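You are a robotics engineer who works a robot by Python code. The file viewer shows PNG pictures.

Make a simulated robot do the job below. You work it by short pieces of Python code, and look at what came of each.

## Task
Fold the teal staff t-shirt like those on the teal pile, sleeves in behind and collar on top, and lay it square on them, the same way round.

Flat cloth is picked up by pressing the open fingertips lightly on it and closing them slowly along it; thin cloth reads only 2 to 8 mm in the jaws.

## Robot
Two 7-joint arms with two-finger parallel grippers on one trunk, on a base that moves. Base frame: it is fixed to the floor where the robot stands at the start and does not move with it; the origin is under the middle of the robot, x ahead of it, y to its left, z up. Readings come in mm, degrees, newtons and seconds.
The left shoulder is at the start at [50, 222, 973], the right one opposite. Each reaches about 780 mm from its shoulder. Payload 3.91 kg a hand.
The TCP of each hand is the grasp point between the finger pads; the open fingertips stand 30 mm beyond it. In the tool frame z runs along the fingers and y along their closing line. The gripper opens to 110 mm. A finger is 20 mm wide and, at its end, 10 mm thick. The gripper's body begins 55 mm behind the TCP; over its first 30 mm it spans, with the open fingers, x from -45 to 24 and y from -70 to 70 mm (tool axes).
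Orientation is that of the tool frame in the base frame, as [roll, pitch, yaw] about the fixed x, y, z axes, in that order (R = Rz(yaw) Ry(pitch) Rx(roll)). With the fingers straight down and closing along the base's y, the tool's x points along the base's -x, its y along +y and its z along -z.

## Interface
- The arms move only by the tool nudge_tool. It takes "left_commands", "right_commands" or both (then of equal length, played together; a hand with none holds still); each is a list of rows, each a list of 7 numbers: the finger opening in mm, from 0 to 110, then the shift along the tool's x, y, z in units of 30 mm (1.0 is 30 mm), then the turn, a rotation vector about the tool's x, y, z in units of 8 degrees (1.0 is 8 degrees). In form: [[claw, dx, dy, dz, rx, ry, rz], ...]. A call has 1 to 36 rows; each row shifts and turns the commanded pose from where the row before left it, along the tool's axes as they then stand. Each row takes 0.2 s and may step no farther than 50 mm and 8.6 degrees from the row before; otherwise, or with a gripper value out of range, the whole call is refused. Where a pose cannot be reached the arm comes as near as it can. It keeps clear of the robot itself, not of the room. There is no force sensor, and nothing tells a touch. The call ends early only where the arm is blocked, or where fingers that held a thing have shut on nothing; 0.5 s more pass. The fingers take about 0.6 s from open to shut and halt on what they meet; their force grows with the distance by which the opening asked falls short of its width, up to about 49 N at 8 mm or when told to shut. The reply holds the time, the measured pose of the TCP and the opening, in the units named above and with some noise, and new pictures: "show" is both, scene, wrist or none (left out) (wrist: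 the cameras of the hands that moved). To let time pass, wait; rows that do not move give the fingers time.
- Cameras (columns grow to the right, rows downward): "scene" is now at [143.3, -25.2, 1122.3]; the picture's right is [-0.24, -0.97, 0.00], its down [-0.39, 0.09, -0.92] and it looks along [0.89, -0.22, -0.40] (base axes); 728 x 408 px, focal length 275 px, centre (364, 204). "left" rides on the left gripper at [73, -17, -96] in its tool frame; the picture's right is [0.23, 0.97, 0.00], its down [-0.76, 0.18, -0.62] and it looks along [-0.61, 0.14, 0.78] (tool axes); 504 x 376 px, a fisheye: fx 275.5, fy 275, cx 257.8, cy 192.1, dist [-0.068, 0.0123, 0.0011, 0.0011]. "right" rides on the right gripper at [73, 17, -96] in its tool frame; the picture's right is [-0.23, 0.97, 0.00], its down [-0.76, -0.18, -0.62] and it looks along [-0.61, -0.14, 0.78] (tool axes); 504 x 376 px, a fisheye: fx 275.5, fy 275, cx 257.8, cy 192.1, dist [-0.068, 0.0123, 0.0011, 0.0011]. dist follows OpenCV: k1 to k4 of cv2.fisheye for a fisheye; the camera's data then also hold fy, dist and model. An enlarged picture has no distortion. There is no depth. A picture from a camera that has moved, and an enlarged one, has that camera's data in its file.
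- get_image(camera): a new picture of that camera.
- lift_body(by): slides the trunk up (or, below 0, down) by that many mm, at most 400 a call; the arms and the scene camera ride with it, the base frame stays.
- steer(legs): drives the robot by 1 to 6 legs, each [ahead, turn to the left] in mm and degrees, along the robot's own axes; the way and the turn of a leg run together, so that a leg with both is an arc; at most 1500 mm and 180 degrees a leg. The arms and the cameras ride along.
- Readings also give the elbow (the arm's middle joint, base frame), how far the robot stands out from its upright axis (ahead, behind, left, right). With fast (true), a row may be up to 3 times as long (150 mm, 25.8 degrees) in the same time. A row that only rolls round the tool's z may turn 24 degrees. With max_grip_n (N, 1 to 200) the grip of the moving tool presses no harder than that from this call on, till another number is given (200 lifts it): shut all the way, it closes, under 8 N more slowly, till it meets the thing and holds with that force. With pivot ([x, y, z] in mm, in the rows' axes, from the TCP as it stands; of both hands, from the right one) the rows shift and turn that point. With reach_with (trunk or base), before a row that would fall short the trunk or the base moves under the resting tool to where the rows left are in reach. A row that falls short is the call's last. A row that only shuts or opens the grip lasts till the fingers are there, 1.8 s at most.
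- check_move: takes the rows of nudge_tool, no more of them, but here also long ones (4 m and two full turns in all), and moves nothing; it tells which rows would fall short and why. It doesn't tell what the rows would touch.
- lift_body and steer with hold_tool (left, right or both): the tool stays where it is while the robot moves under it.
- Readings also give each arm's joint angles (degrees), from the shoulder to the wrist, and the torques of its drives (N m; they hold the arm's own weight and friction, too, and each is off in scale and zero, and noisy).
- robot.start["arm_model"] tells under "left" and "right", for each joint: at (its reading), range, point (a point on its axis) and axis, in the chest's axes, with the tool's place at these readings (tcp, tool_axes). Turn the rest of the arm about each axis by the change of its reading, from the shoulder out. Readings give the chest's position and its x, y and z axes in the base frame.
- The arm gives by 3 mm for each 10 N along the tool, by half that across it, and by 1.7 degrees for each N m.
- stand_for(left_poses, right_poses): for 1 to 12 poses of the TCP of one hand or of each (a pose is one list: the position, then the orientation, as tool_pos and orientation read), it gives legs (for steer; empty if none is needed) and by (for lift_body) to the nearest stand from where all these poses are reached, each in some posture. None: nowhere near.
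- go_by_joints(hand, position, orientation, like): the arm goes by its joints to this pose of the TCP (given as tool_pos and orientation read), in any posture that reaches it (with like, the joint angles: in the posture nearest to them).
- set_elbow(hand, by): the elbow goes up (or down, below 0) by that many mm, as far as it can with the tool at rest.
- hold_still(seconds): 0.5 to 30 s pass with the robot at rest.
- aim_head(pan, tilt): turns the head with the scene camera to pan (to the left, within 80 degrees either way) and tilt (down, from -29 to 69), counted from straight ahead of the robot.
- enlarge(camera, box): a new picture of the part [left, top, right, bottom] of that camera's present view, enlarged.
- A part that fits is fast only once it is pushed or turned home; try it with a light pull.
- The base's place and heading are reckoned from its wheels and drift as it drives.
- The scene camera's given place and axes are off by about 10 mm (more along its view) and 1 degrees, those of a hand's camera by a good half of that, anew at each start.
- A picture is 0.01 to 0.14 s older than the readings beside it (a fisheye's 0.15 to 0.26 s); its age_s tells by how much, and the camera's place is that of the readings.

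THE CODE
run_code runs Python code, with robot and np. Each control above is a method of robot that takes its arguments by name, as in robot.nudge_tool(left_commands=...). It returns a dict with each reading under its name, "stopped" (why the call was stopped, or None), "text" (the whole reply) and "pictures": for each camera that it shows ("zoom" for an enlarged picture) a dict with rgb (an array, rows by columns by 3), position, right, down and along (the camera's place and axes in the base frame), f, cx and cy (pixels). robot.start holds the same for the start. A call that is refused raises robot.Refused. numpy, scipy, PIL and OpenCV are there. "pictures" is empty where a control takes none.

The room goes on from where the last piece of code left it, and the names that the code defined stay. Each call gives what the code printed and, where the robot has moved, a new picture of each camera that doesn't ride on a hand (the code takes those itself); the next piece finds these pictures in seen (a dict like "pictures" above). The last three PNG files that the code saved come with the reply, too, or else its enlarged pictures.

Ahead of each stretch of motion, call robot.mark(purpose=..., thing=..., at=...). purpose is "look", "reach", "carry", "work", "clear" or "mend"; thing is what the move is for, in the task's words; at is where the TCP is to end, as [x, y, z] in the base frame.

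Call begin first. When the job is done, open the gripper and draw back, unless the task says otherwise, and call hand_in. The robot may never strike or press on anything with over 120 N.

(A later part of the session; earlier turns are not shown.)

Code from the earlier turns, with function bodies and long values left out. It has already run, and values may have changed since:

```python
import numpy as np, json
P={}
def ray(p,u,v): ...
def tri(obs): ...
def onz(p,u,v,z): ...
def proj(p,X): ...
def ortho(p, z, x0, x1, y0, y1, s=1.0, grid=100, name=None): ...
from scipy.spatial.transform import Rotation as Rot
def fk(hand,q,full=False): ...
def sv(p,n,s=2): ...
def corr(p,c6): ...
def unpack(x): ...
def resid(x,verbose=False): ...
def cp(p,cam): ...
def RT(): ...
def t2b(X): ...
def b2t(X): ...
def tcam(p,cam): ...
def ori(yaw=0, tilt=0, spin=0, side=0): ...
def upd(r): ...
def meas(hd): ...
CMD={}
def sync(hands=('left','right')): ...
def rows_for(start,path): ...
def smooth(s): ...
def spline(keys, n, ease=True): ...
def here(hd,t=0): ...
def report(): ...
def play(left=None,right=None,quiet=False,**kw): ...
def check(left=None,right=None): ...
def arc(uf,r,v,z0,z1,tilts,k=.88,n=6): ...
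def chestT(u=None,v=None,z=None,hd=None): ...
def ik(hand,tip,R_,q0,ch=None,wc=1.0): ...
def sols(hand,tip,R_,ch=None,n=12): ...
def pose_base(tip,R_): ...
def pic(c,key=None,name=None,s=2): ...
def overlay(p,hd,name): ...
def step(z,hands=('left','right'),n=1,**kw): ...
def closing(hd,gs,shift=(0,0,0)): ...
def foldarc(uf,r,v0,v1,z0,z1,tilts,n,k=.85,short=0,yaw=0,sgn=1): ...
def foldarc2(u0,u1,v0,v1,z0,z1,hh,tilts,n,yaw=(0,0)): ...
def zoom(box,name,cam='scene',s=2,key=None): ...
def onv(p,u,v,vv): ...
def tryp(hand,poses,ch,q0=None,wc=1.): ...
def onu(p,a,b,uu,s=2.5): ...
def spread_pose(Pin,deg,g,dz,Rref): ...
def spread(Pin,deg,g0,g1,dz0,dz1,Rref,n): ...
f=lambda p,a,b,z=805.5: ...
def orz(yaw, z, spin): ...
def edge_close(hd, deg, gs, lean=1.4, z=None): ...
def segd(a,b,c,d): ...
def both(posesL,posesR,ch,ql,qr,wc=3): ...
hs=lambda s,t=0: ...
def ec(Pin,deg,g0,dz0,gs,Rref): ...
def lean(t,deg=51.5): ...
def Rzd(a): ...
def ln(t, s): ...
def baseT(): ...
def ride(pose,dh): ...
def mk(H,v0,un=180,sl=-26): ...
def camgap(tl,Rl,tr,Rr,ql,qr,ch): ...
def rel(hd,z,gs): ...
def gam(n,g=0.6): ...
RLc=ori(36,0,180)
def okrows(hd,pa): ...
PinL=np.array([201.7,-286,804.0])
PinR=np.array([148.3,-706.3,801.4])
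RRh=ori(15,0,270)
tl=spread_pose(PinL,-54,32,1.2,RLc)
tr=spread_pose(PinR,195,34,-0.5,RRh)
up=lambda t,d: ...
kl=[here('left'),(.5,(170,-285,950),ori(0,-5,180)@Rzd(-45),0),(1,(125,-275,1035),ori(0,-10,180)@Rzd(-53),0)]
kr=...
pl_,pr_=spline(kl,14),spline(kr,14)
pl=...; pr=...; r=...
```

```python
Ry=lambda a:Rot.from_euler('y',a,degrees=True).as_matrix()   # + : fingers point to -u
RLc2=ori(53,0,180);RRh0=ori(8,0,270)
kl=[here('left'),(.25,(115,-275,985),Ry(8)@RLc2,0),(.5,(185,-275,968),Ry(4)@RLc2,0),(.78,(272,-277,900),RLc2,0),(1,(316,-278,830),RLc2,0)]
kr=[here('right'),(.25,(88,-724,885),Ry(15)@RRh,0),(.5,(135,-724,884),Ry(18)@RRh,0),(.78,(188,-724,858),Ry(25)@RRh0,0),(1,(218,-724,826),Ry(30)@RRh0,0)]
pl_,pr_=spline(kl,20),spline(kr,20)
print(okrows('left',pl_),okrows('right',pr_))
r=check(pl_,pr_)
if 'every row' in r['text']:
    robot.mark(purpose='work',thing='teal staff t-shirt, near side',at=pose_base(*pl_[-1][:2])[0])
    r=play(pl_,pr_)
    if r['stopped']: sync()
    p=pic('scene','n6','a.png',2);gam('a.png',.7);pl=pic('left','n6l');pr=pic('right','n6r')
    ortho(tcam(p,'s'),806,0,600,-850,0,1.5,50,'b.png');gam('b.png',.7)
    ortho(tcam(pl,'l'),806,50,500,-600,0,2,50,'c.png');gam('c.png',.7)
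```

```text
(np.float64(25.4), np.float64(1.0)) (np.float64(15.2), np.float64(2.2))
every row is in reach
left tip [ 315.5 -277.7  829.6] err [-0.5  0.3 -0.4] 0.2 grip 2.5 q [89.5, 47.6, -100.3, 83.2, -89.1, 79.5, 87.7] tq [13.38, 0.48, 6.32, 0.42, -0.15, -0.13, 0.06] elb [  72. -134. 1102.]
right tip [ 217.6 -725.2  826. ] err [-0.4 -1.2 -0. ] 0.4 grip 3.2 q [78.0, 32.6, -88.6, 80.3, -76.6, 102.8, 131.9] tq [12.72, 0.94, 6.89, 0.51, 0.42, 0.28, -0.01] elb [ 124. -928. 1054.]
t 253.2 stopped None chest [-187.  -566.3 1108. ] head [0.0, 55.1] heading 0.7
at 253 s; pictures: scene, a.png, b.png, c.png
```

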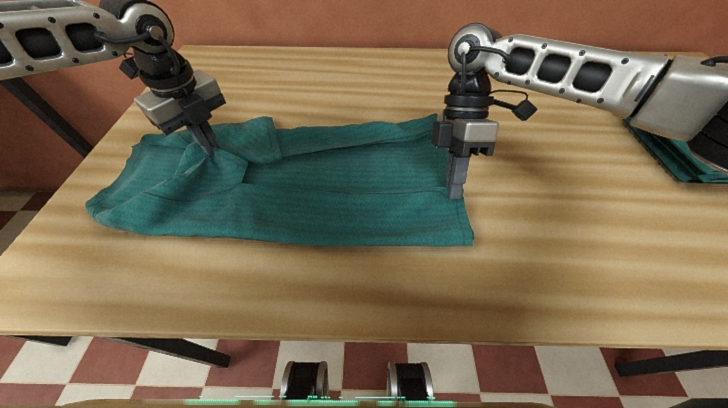

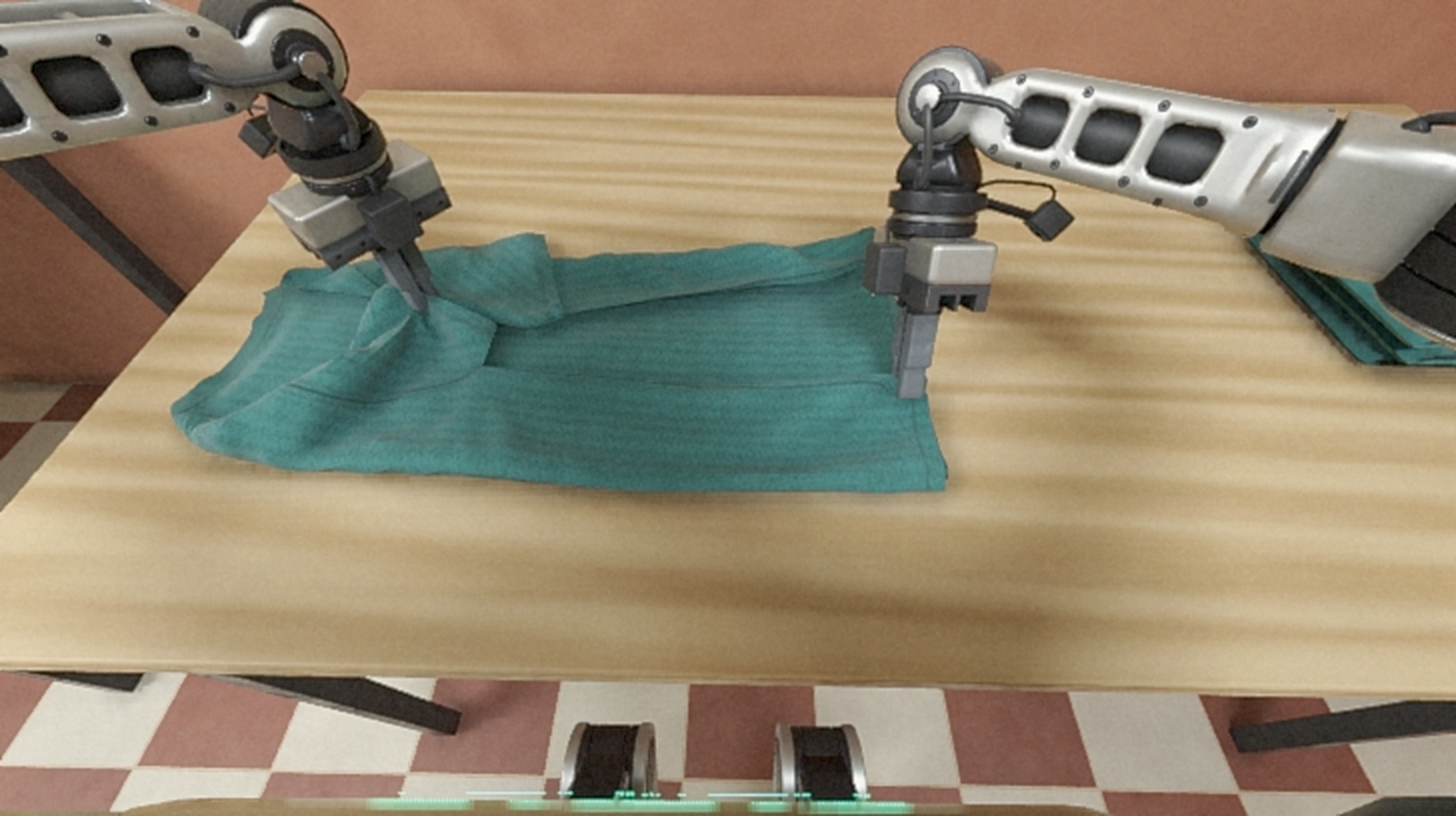

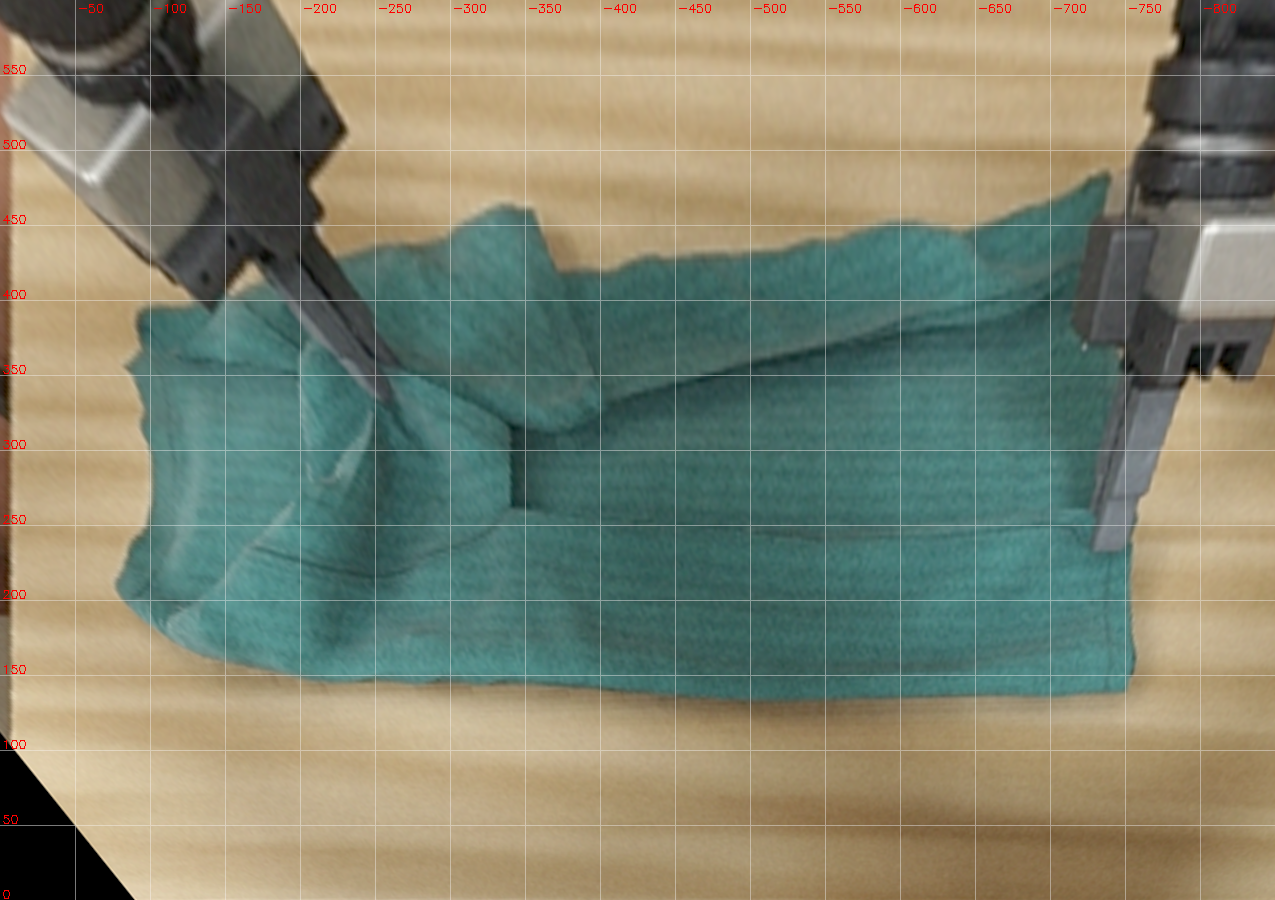

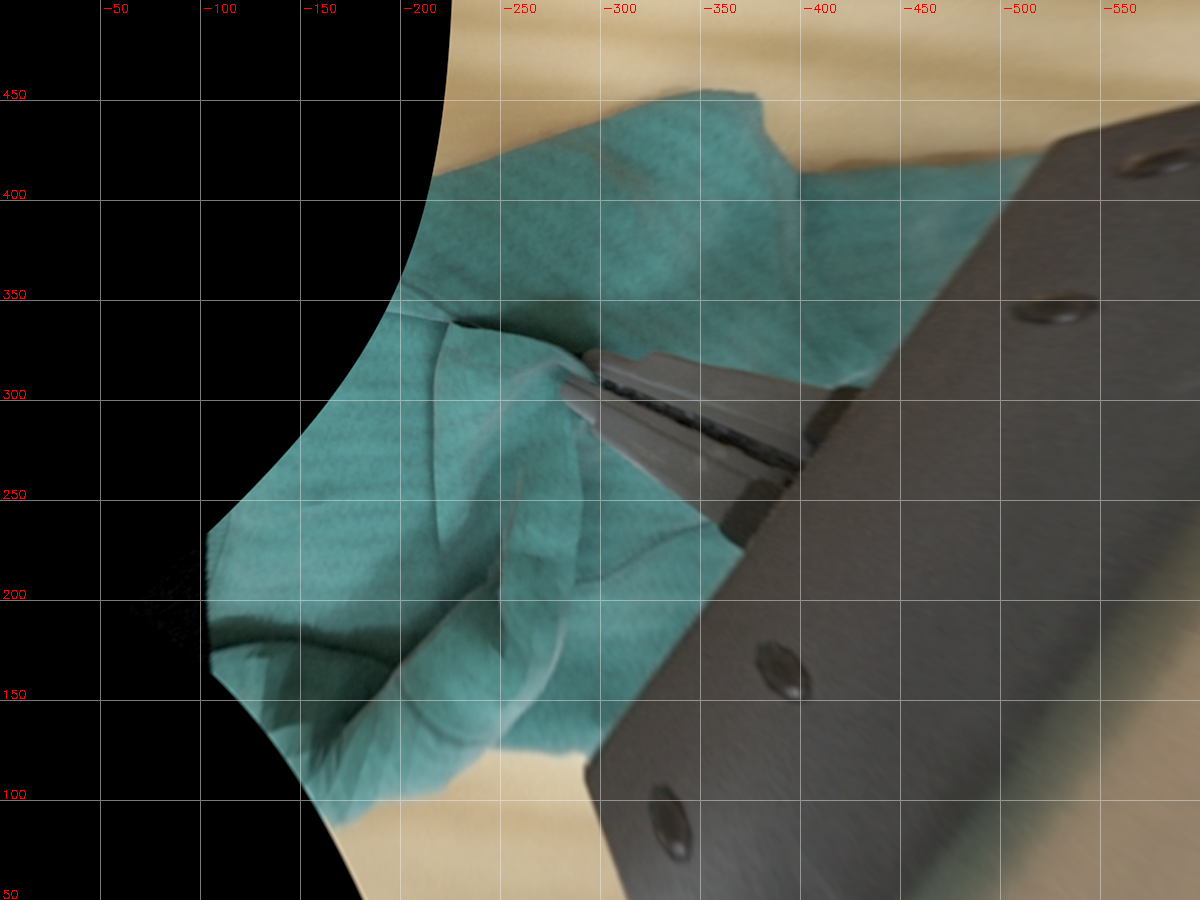

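```python
zoom([75,110,275,250],'a.png',s=2,key='n6z');gam('a.png')
sv(P['n6l'],'b.png',2.5);gam('b.png',.7)
sv(P['n6r'],'c.png',2);gam('c.png',.7)
```

```text
at 253 s; pictures: a.png, b.png, c.png
```

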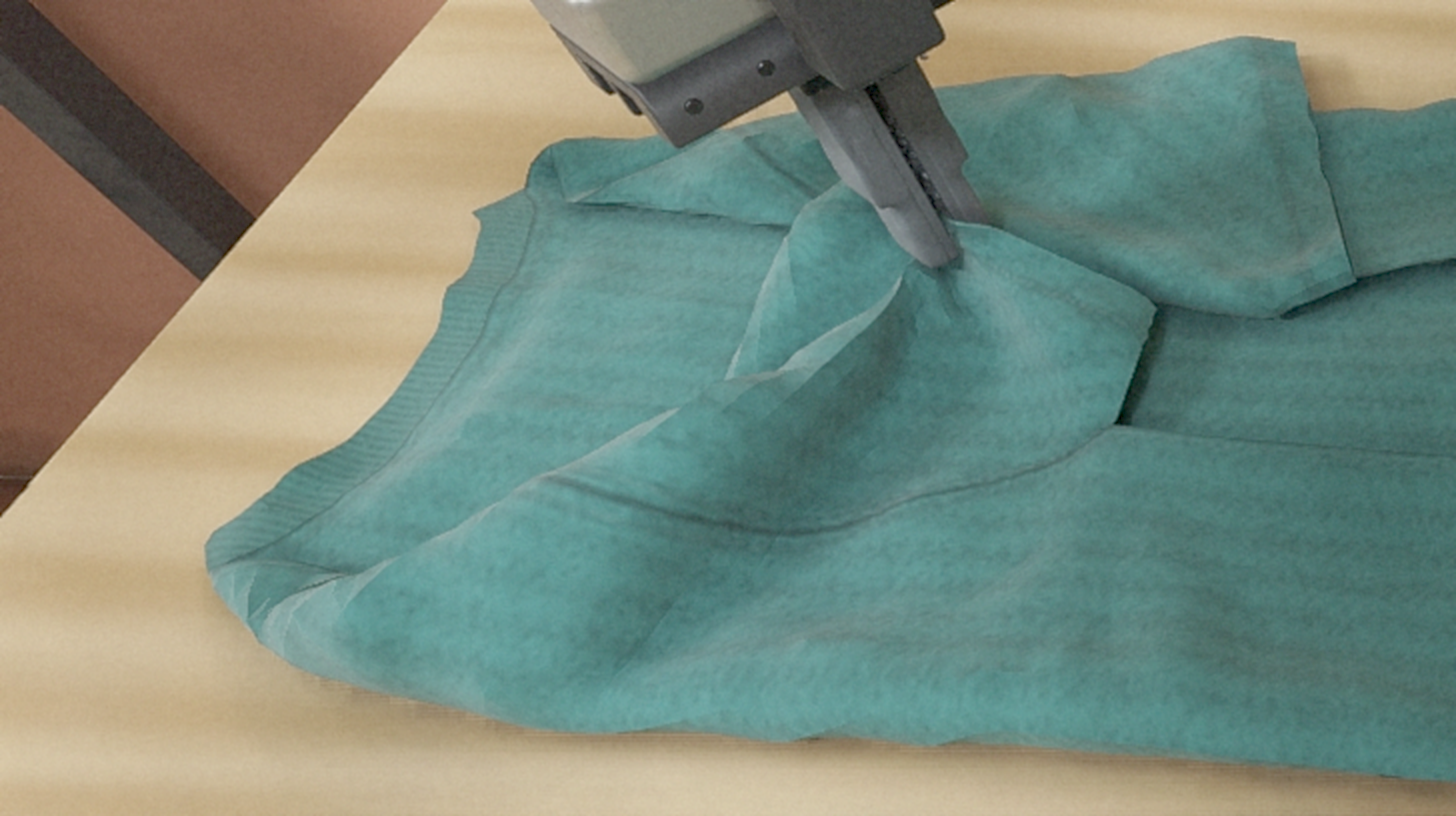

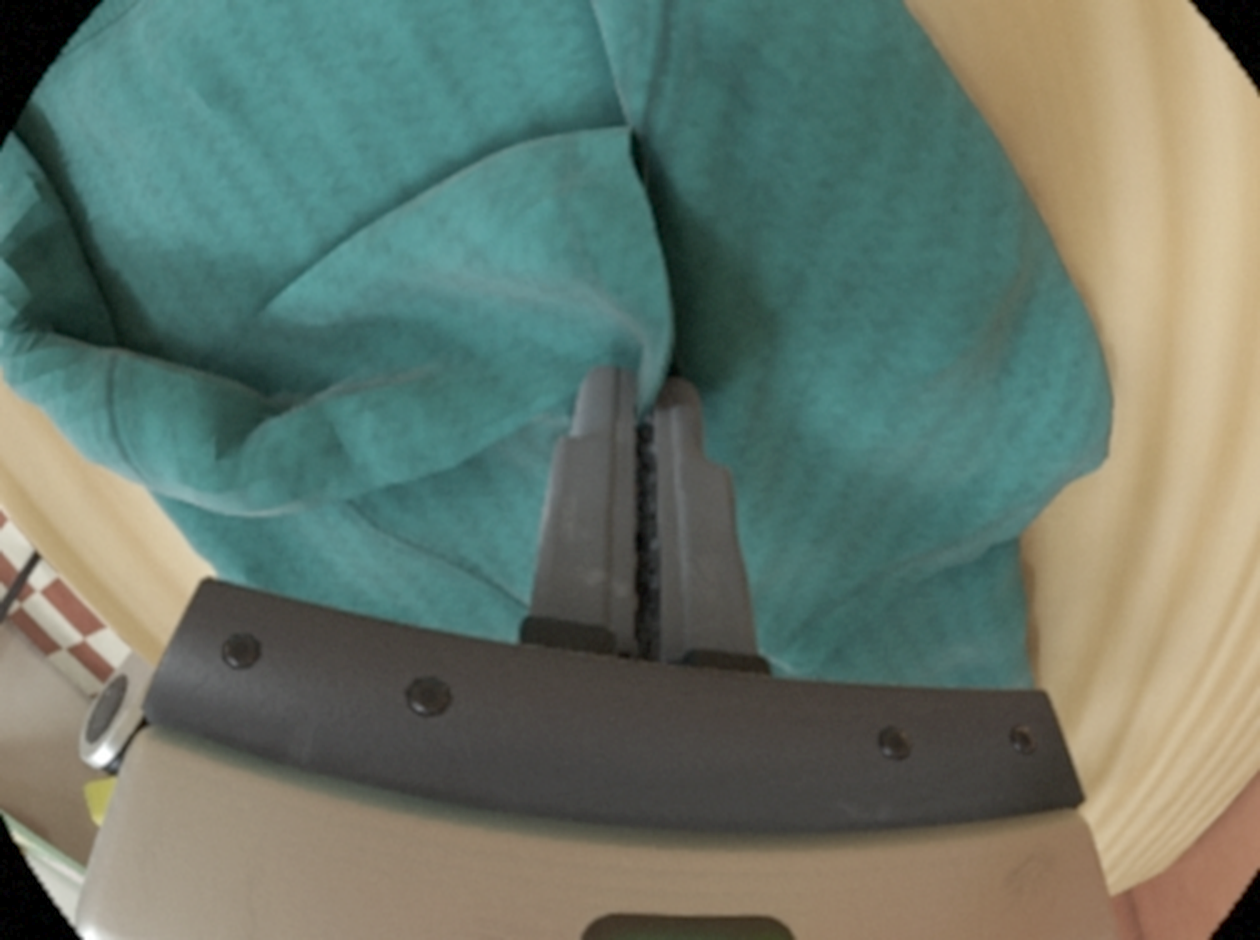

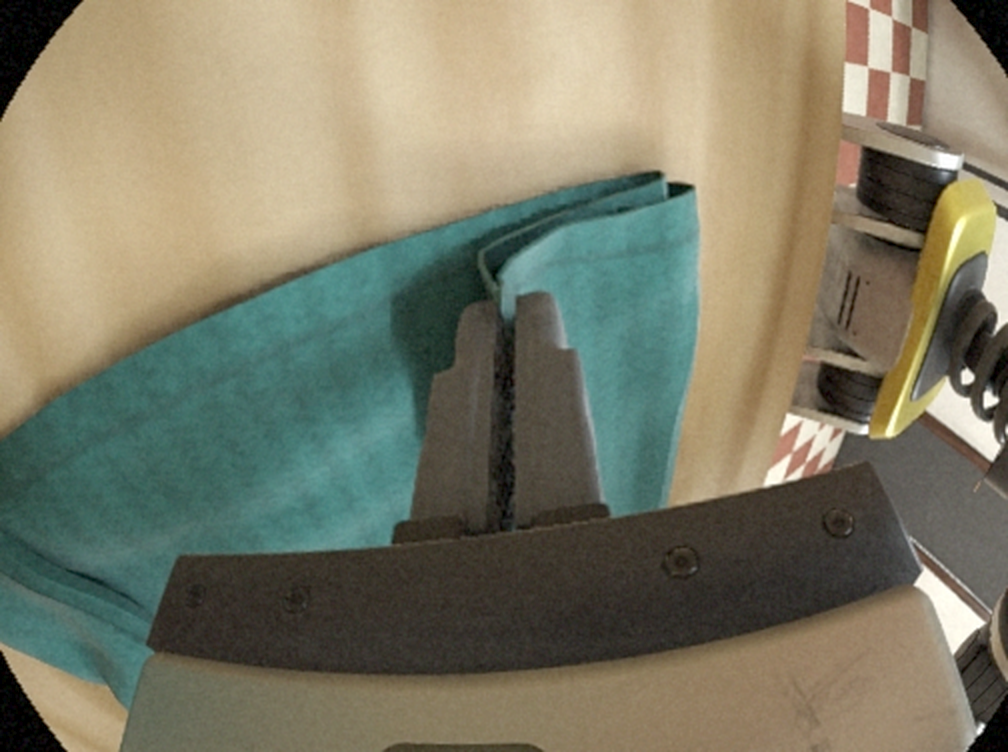

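```python
kl=[here('left'),(.6,(331,-300,828),ori(46,0,180),0),(1,(337,-309,818),ori(42,0,180),0)]
kr=[here('right'),(1,(221,-728,819),Ry(30)@RRh0,0)]
pl_,pr_=spline(kl,7),spline(kr,7)
robot.mark(purpose='work',thing='teal staff t-shirt, near sleeve',at=pose_base(*pl_[-1][:2])[0])
r=play(pl_,pr_)
p=pic('scene','n7');pl=pic('left','n7l','b.png',2.5);gam('b.png',.7)
zoom([75,110,275,250],'a.png',s=2,key='n7z');gam('a.png')
ortho(tcam(p,'s'),806,0,600,-850,0,1.5,50,'c.png');gam('c.png',.7)
```

```text
left tip [ 336.4 -309.   818.1] err [-0.6 -0.   0.1] 0.4 grip 2.5 q [87.7, 40.6, -99.9, 77.0, -89.2, 78.7, 78.0] tq [13.93, 0.12, 6.05, 0.39, -0.16, -0.18, -0.01] elb [  96. -161. 1095.]
right tip [ 220.  -729.1  818.4] err [-1.  -1.1 -0.6] 0.4 grip 3.2 q [77.4, 32.2, -89.1, 78.7, -77.2, 102.7, 130.7] tq [12.8, 1.54, 6.75, 0.24, 0.42, 0.37, -0.09] elb [ 124. -926. 1051.]
t 255.1 stopped None chest [-186.9 -566.3 1107.9] head [0.0, 55.1] heading 0.7
at 255 s; pictures: scene, b.png, a.png, c.png
```

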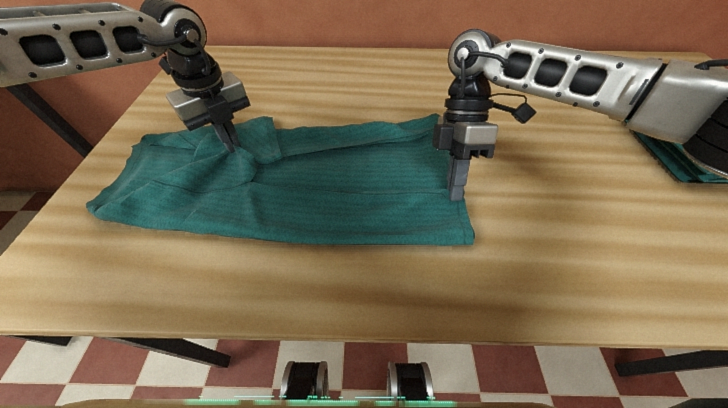

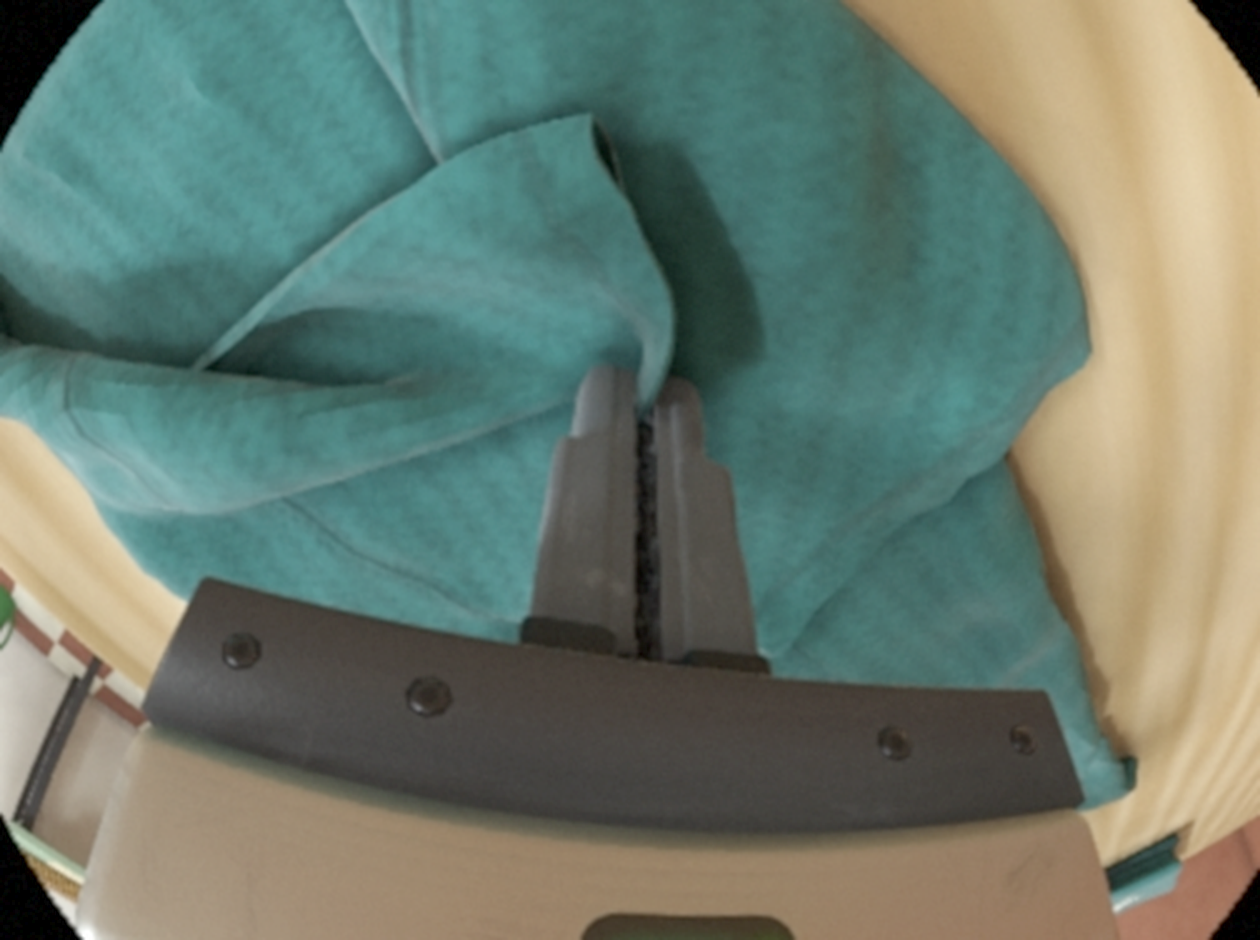

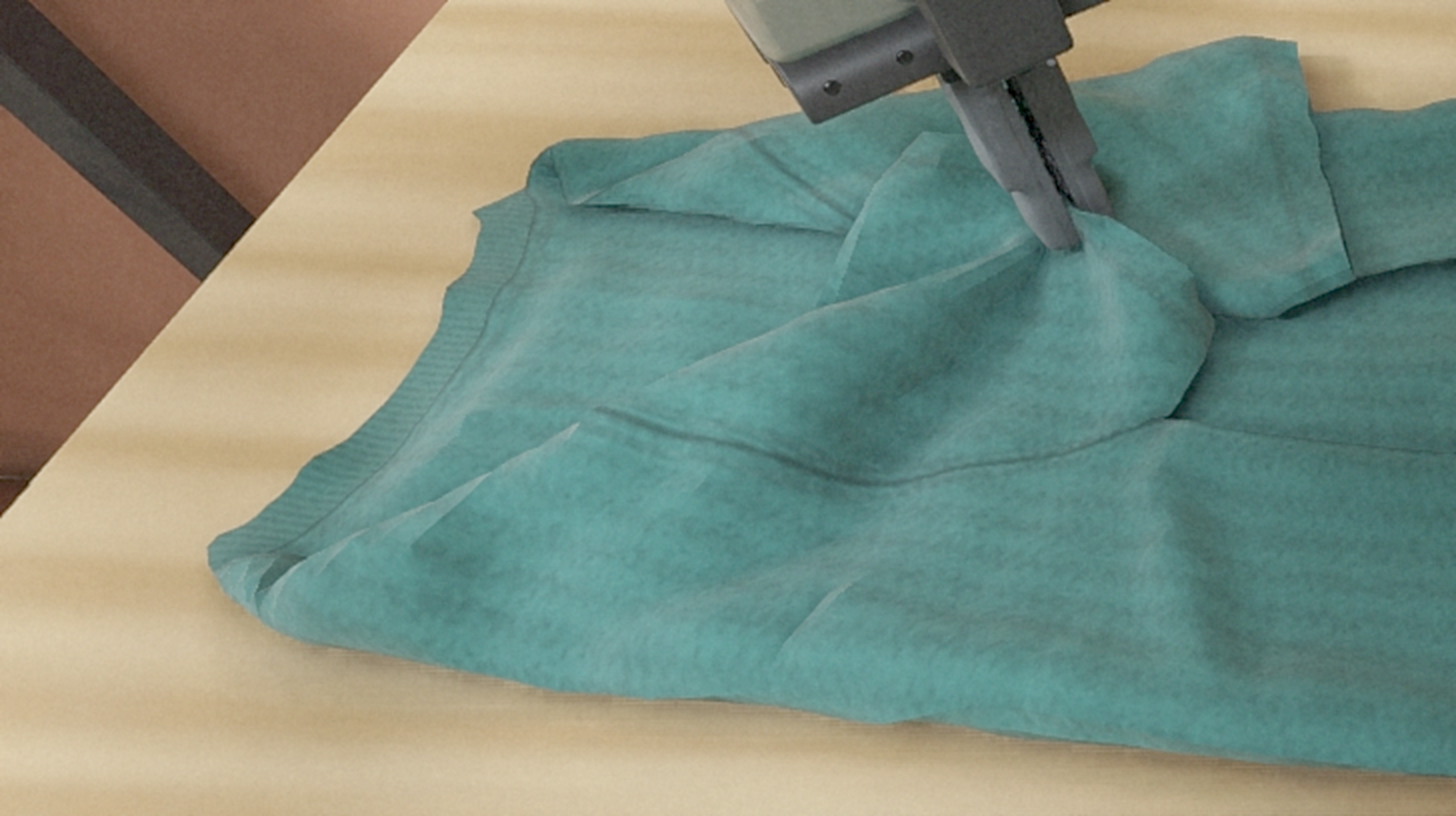

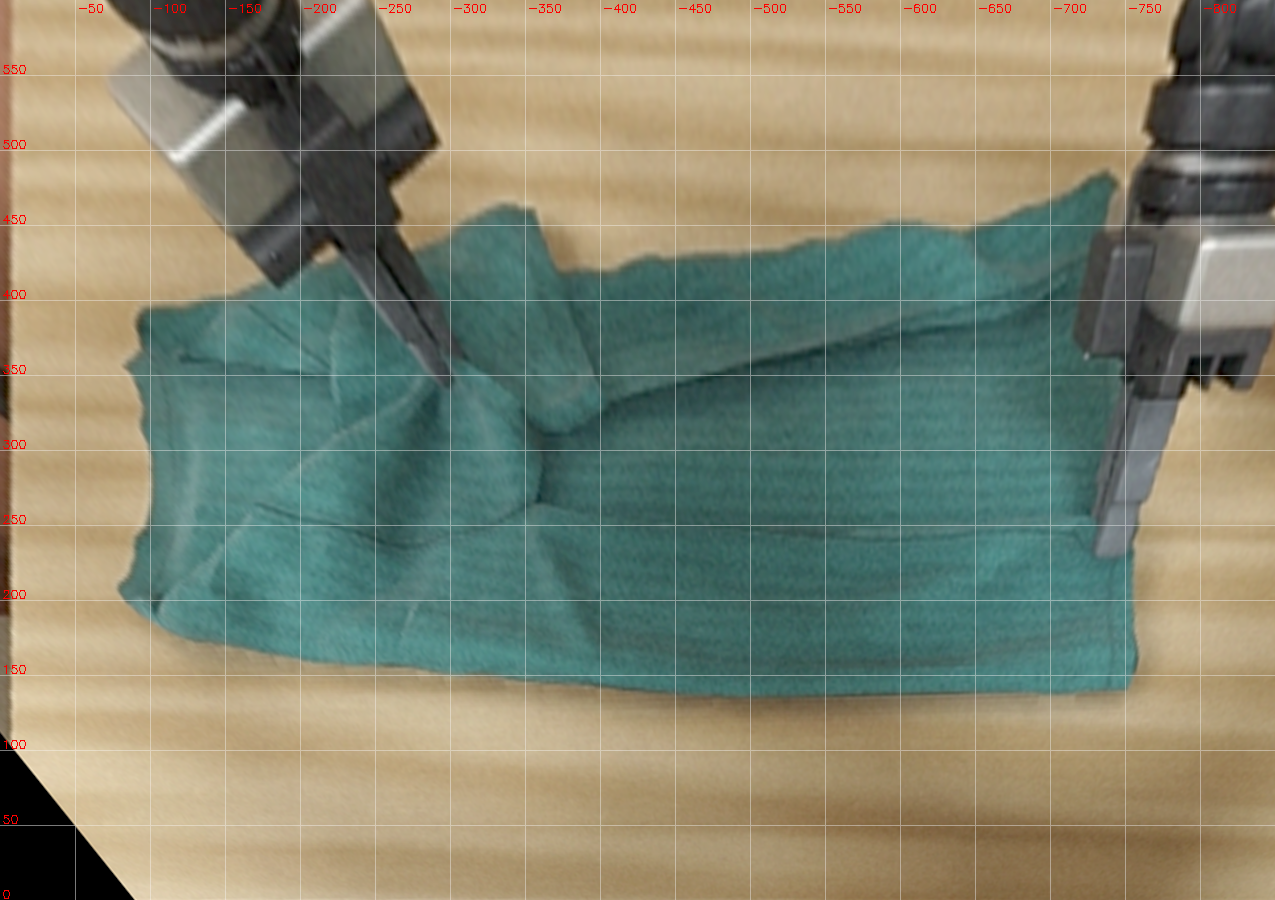

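```python
qs=tcam(P['n7z'],'s');ql=tcam(P['n7l'],'l')
print('cuff top',tri([(qs,922/2,131/2),(ql,592/2.5,115/2.5)]))
print('seam on ridge',tri([(qs,597/2,408/2),(ql,68/2.5,400/2.5)]))
print('far cuff top',tri([(qs,1297/2,41/2),(ql,1088/2.5,350/2.5)]))
print('far cuff edge crossing',onz(ql,1008/2.5,460/2.5,808).round(),onz(qs,1318/2,111/2,808).round())
for n,(x,y) in dict(neartip=(208,550),fartip=(475,212),armpit=(1168,419),cuffbot=(1213,318),fold1=(270,628),fold2=(560,690),fold3=(900,722),fold4=(1300,762)).items():
    print(n,[onz(qs,x/2,y/2,z).round().tolist() for z in(805,815,830)])
zoom([60,20,460,300],'a.png',cam='left',s=2,key='n7lz');gam('a.png',.7)
```

```text
cuff top (array([ 369.8, -252. ,  833.3]), [0.4, 0.4])
seam on ridge (array([ 231.4, -209.6,  844.6]), [0.6, 0.6])
far cuff top (array([ 445. , -363.8,  817.2]), [0.2, 0.2])
far cuff edge crossing [ 413. -394.  808.] [ 415. -376.  808.]
neartip [[205.0, -79.0, 805.0], [198.0, -91.0, 815.0], [188.0, -110.0, 830.0]]
fartip [[355.0, -83.0, 805.0], [345.0, -95.0, 815.0], [329.0, -114.0, 830.0]]
armpit [[264.0, -357.0, 805.0], [256.0, -363.0, 815.0], [243.0, -371.0, 830.0]]
cuffbot [[310.0, -361.0, 805.0], [300.0, -366.0, 815.0], [286.0, -374.0, 830.0]]
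fold1 [[178.0, -114.0, 805.0], [171.0, -126.0, 815.0], [162.0, -143.0, 830.0]]
fold2 [[159.0, -210.0, 805.0], [153.0, -219.0, 815.0], [144.0, -232.0, 830.0]]
fold3 [[150.0, -311.0, 805.0], [145.0, -317.0, 815.0], [136.0, -327.0, 830.0]]
fold4 [[140.0, -427.0, 805.0], [135.0, -431.0, 815.0], [127.0, -436.0, 830.0]]
at 255 s; pictures: a.png
```

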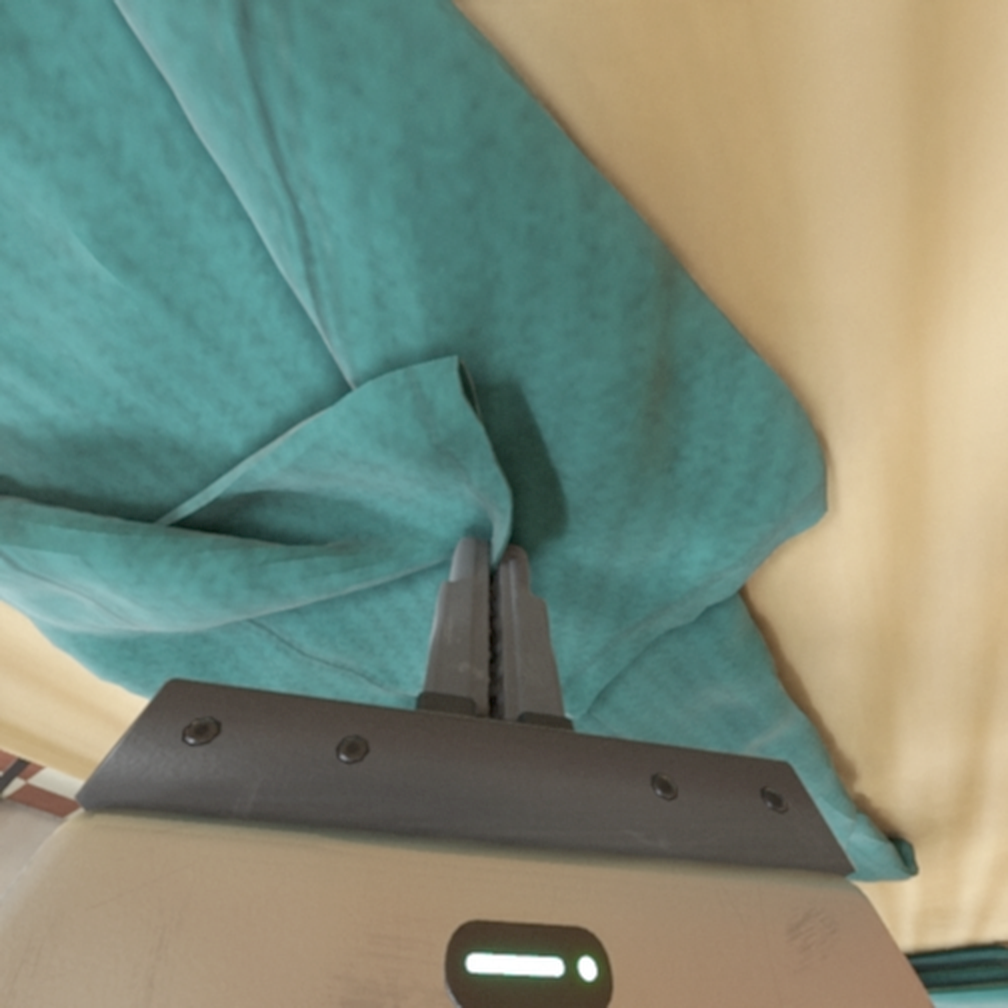

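```python
pL,RL_=CMD['left'];pR,RR_=CMD['right']
pl_=[(pL,RL_,12),(pL,RL_,24),(pL+[0,0,4],RL_,30)];pr_=[(pR,RR_,12),(pR+[2,0,1],RR_,24),(pR+[6,0,5],RR_,30)]
RLf=ori(16,0,180);RRf=ori(0,0,270)
kl=[(0,)+pl_[-1],(.4,pL+[8,-8,60],ori(36,0,180),32),(1,(400,-370,880),RLf,32)]
kr=[(0,)+pr_[-1],(.3,pR+[40,-3,55],Ry(22)@RRh0,32),(1,(422,-748,875),RRf,34)]
pl_+=spline(kl,11);pr_+=spline(kr,11)
print(okrows('left',pl_),okrows('right',pr_))
r=check(pl_,pr_)
if 'every row' in r['text']:
    robot.mark(purpose='reach',thing='teal staff t-shirt, far cuff and hem corner',at=pose_base(*pl_[-1][:2])[0])
    r=play(pl_,pr_)
    if r['stopped']: sync()
    p=pic('scene','f1');pl=pic('left','f1l');pr=pic('right','f1r')
    zoom([75,100,315,260],'a.png',s=2,key='f1z');gam('a.png')
    sv(pl,'b.png',2.5);gam('b.png',.7)
    overlay(pr,'right','c.png');gam('c.png',.7)
```

```text
(np.float64(15.8), np.float64(3.8)) (np.float64(24.3), np.float64(3.8))
every row is in reach
left tip [ 399.6 -370.4  880.4] err [-0.4 -0.4  0.4] 0.2 grip 30.6 q [92.6, 22.5, -97.6, 53.8, -84.2, 86.1, 46.1] tq [15.4, -0.37, 5.2, -0.18, -0.02, 0.01, -0.07] elb [ 141. -244. 1118.]
right tip [ 421.  -748.9  874.4] err [-1.  -0.9 -0.6] 0.4 grip 33.5 q [88.4, 18.9, -89.3, 45.2, -91.5, 89.0, 116.9] tq [16.41, 0.94, 4.97, 0.0, -0.13, -0.11, -0.07] elb [ 155. -861. 1100.]
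t 263.3 stopped None chest [-187.1 -566.3 1107.7] head [0.0, 55.1] heading 0.7
at 263 s; pictures: scene, a.png, b.png, c.png
```

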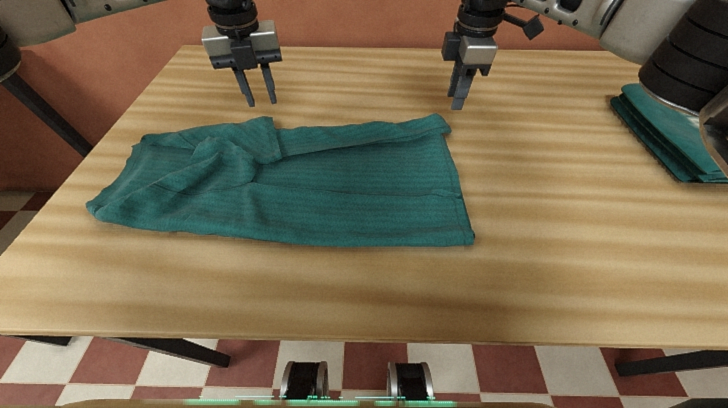

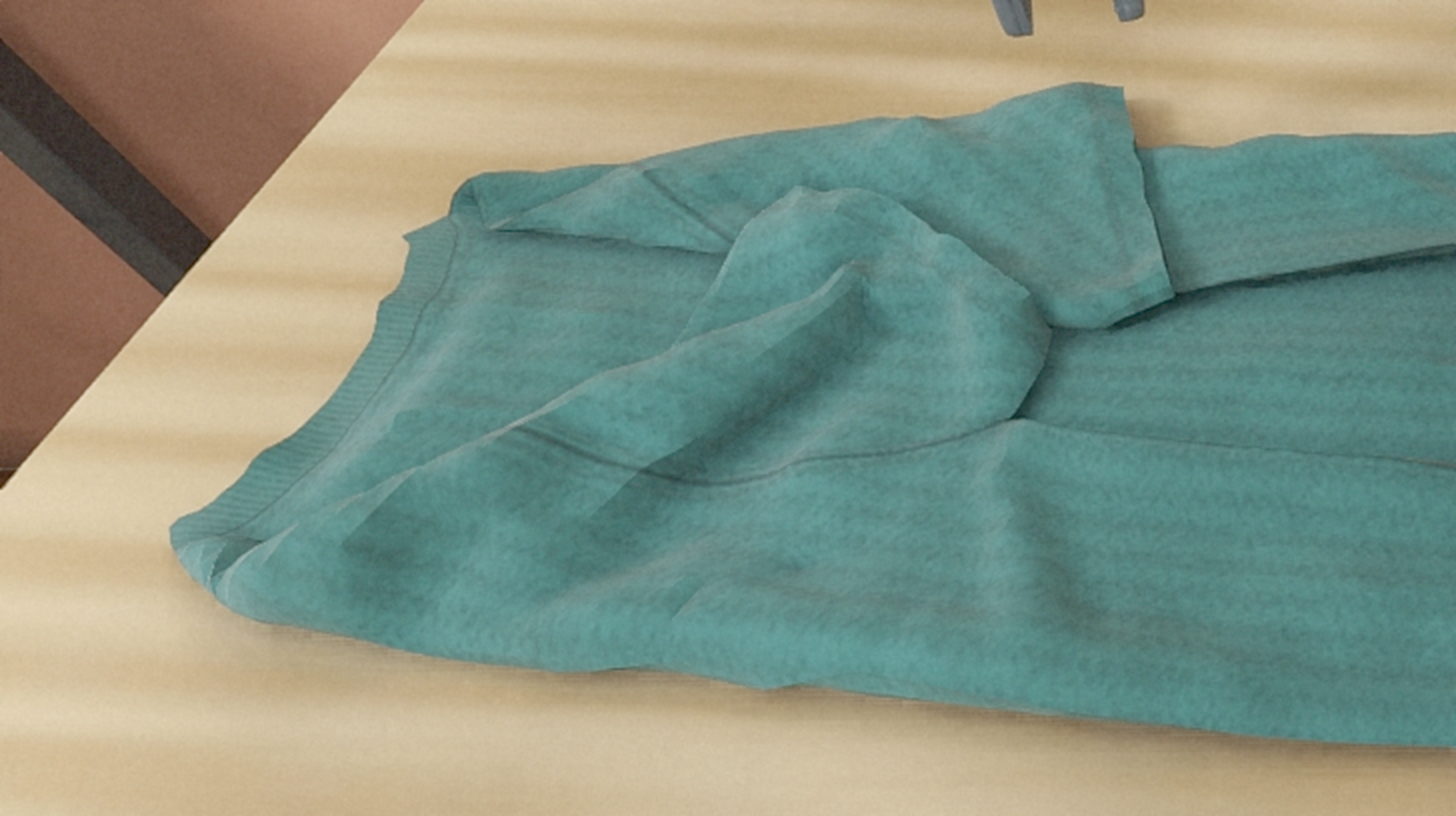

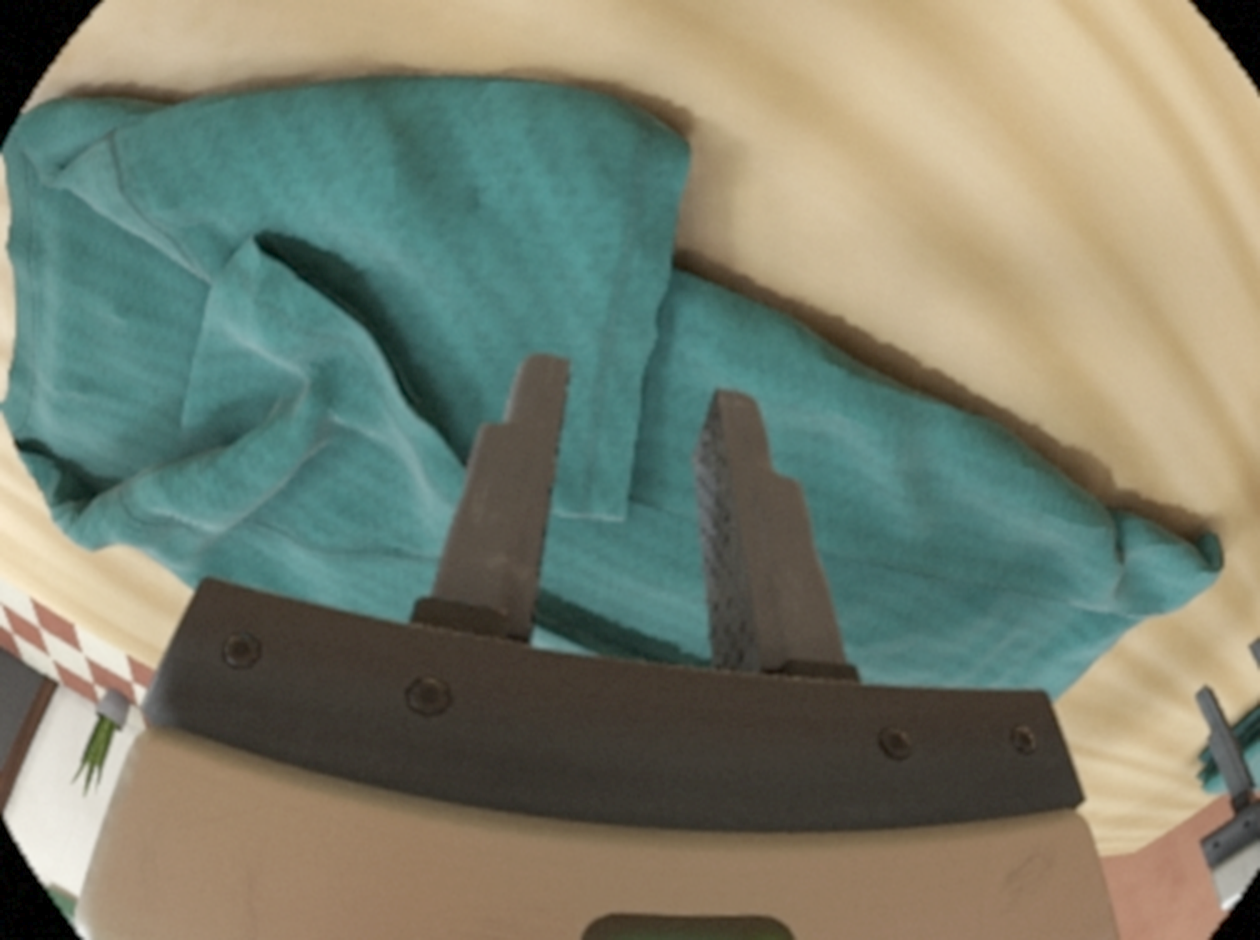

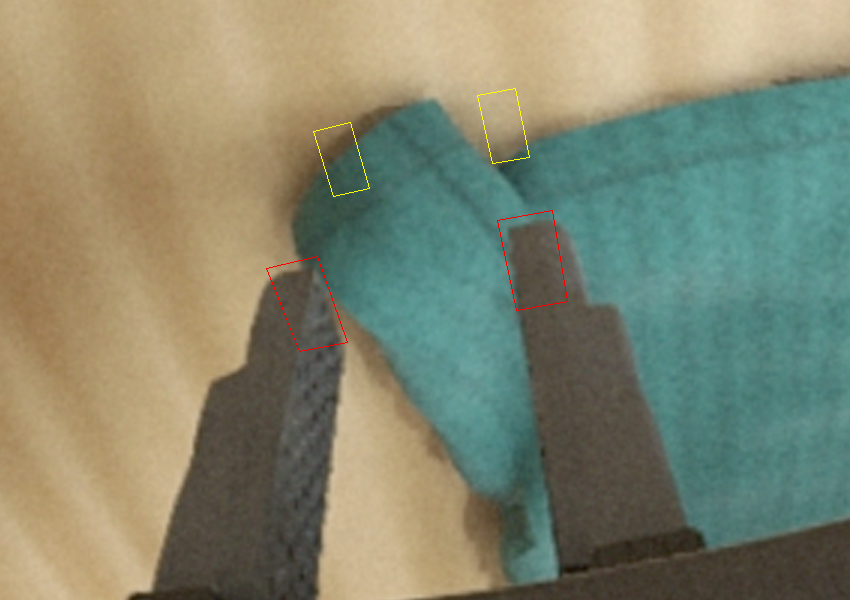

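```python
qs=tcam(P['f1z'],'s');ql=tcam(P['f1l'],'l')
print('cuff top',tri([(qs,800/2,186/2),(ql,256/2.5,238/2.5)]))
print('far cuff top',tri([(qs,1123/2,86/2),(ql,691/2.5,150/2.5)]))
print('far cuff bottom',tri([(qs,1173/2,296/2),(ql,626/2.5,520/2.5)]))
print('far seam top',tri([(qs,643/2,168/2),(ql,114/2.5,132/2.5)]))
def epi(qa,pa,qb,curve):
    # point on ray of qa whose image in qb lies on the polyline
    best=None
    C=np.concatenate([np.linspace(curve[i],curve[i+1],30) for i in range(len(curve)-1)])
    for z in np.arange(800,870,.5):
        X=onz(qa,*pa,z);d=np.linalg.norm(C-proj(qb,X)[0],axis=1).min()
        if best is None or d<best[0]: best=(d,X)
    return best[1].round(1),round(best[0],1)
cs=np.array([(800,186),(755,218),(730,255),(700,300),(675,345)])/2
for pt in[(232,262),(212,290),(198,340),(188,390),(184,425)]: print(pt,epi(ql,np.array(pt)/2.5,qs,cs))
ortho(ql,815,100,500,-500,-50,2.4,50,'a.png');gam('a.png',.7)
ortho(tcam(P['f1'],'s'),808,50,550,-850,0,1.6,50,'b.png');gam('b.png',.7)
```

```text
cuff top (array([ 368.2, -249.9,  824.4]), [0.7, 0.7])
far cuff top (array([ 447.1, -363.3,  816.3]), [0.6, 0.6])
far cuff bottom (array([ 315.5, -411.9,  818.8]), [0.9, 0.9])
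far seam top (array([ 385.5, -173.7,  818.9]), [2.6, 2.6])
(232, 262) (array([ 354.8, -241. ,  822.5]), np.float64(0.4))
(212, 290) (array([ 338.1, -232.5,  818. ]), np.float64(0.4))
(198, 340) (array([ 313.4, -228.9,  816.5]), np.float64(0.2))
(188, 390) (array([ 287.6, -226.8,  816.5]), np.float64(2.1))
(184, 425) (array([ 279. , -231.9,  827. ]), np.float64(7.5))
at 263 s; pictures: a.png, b.png
```

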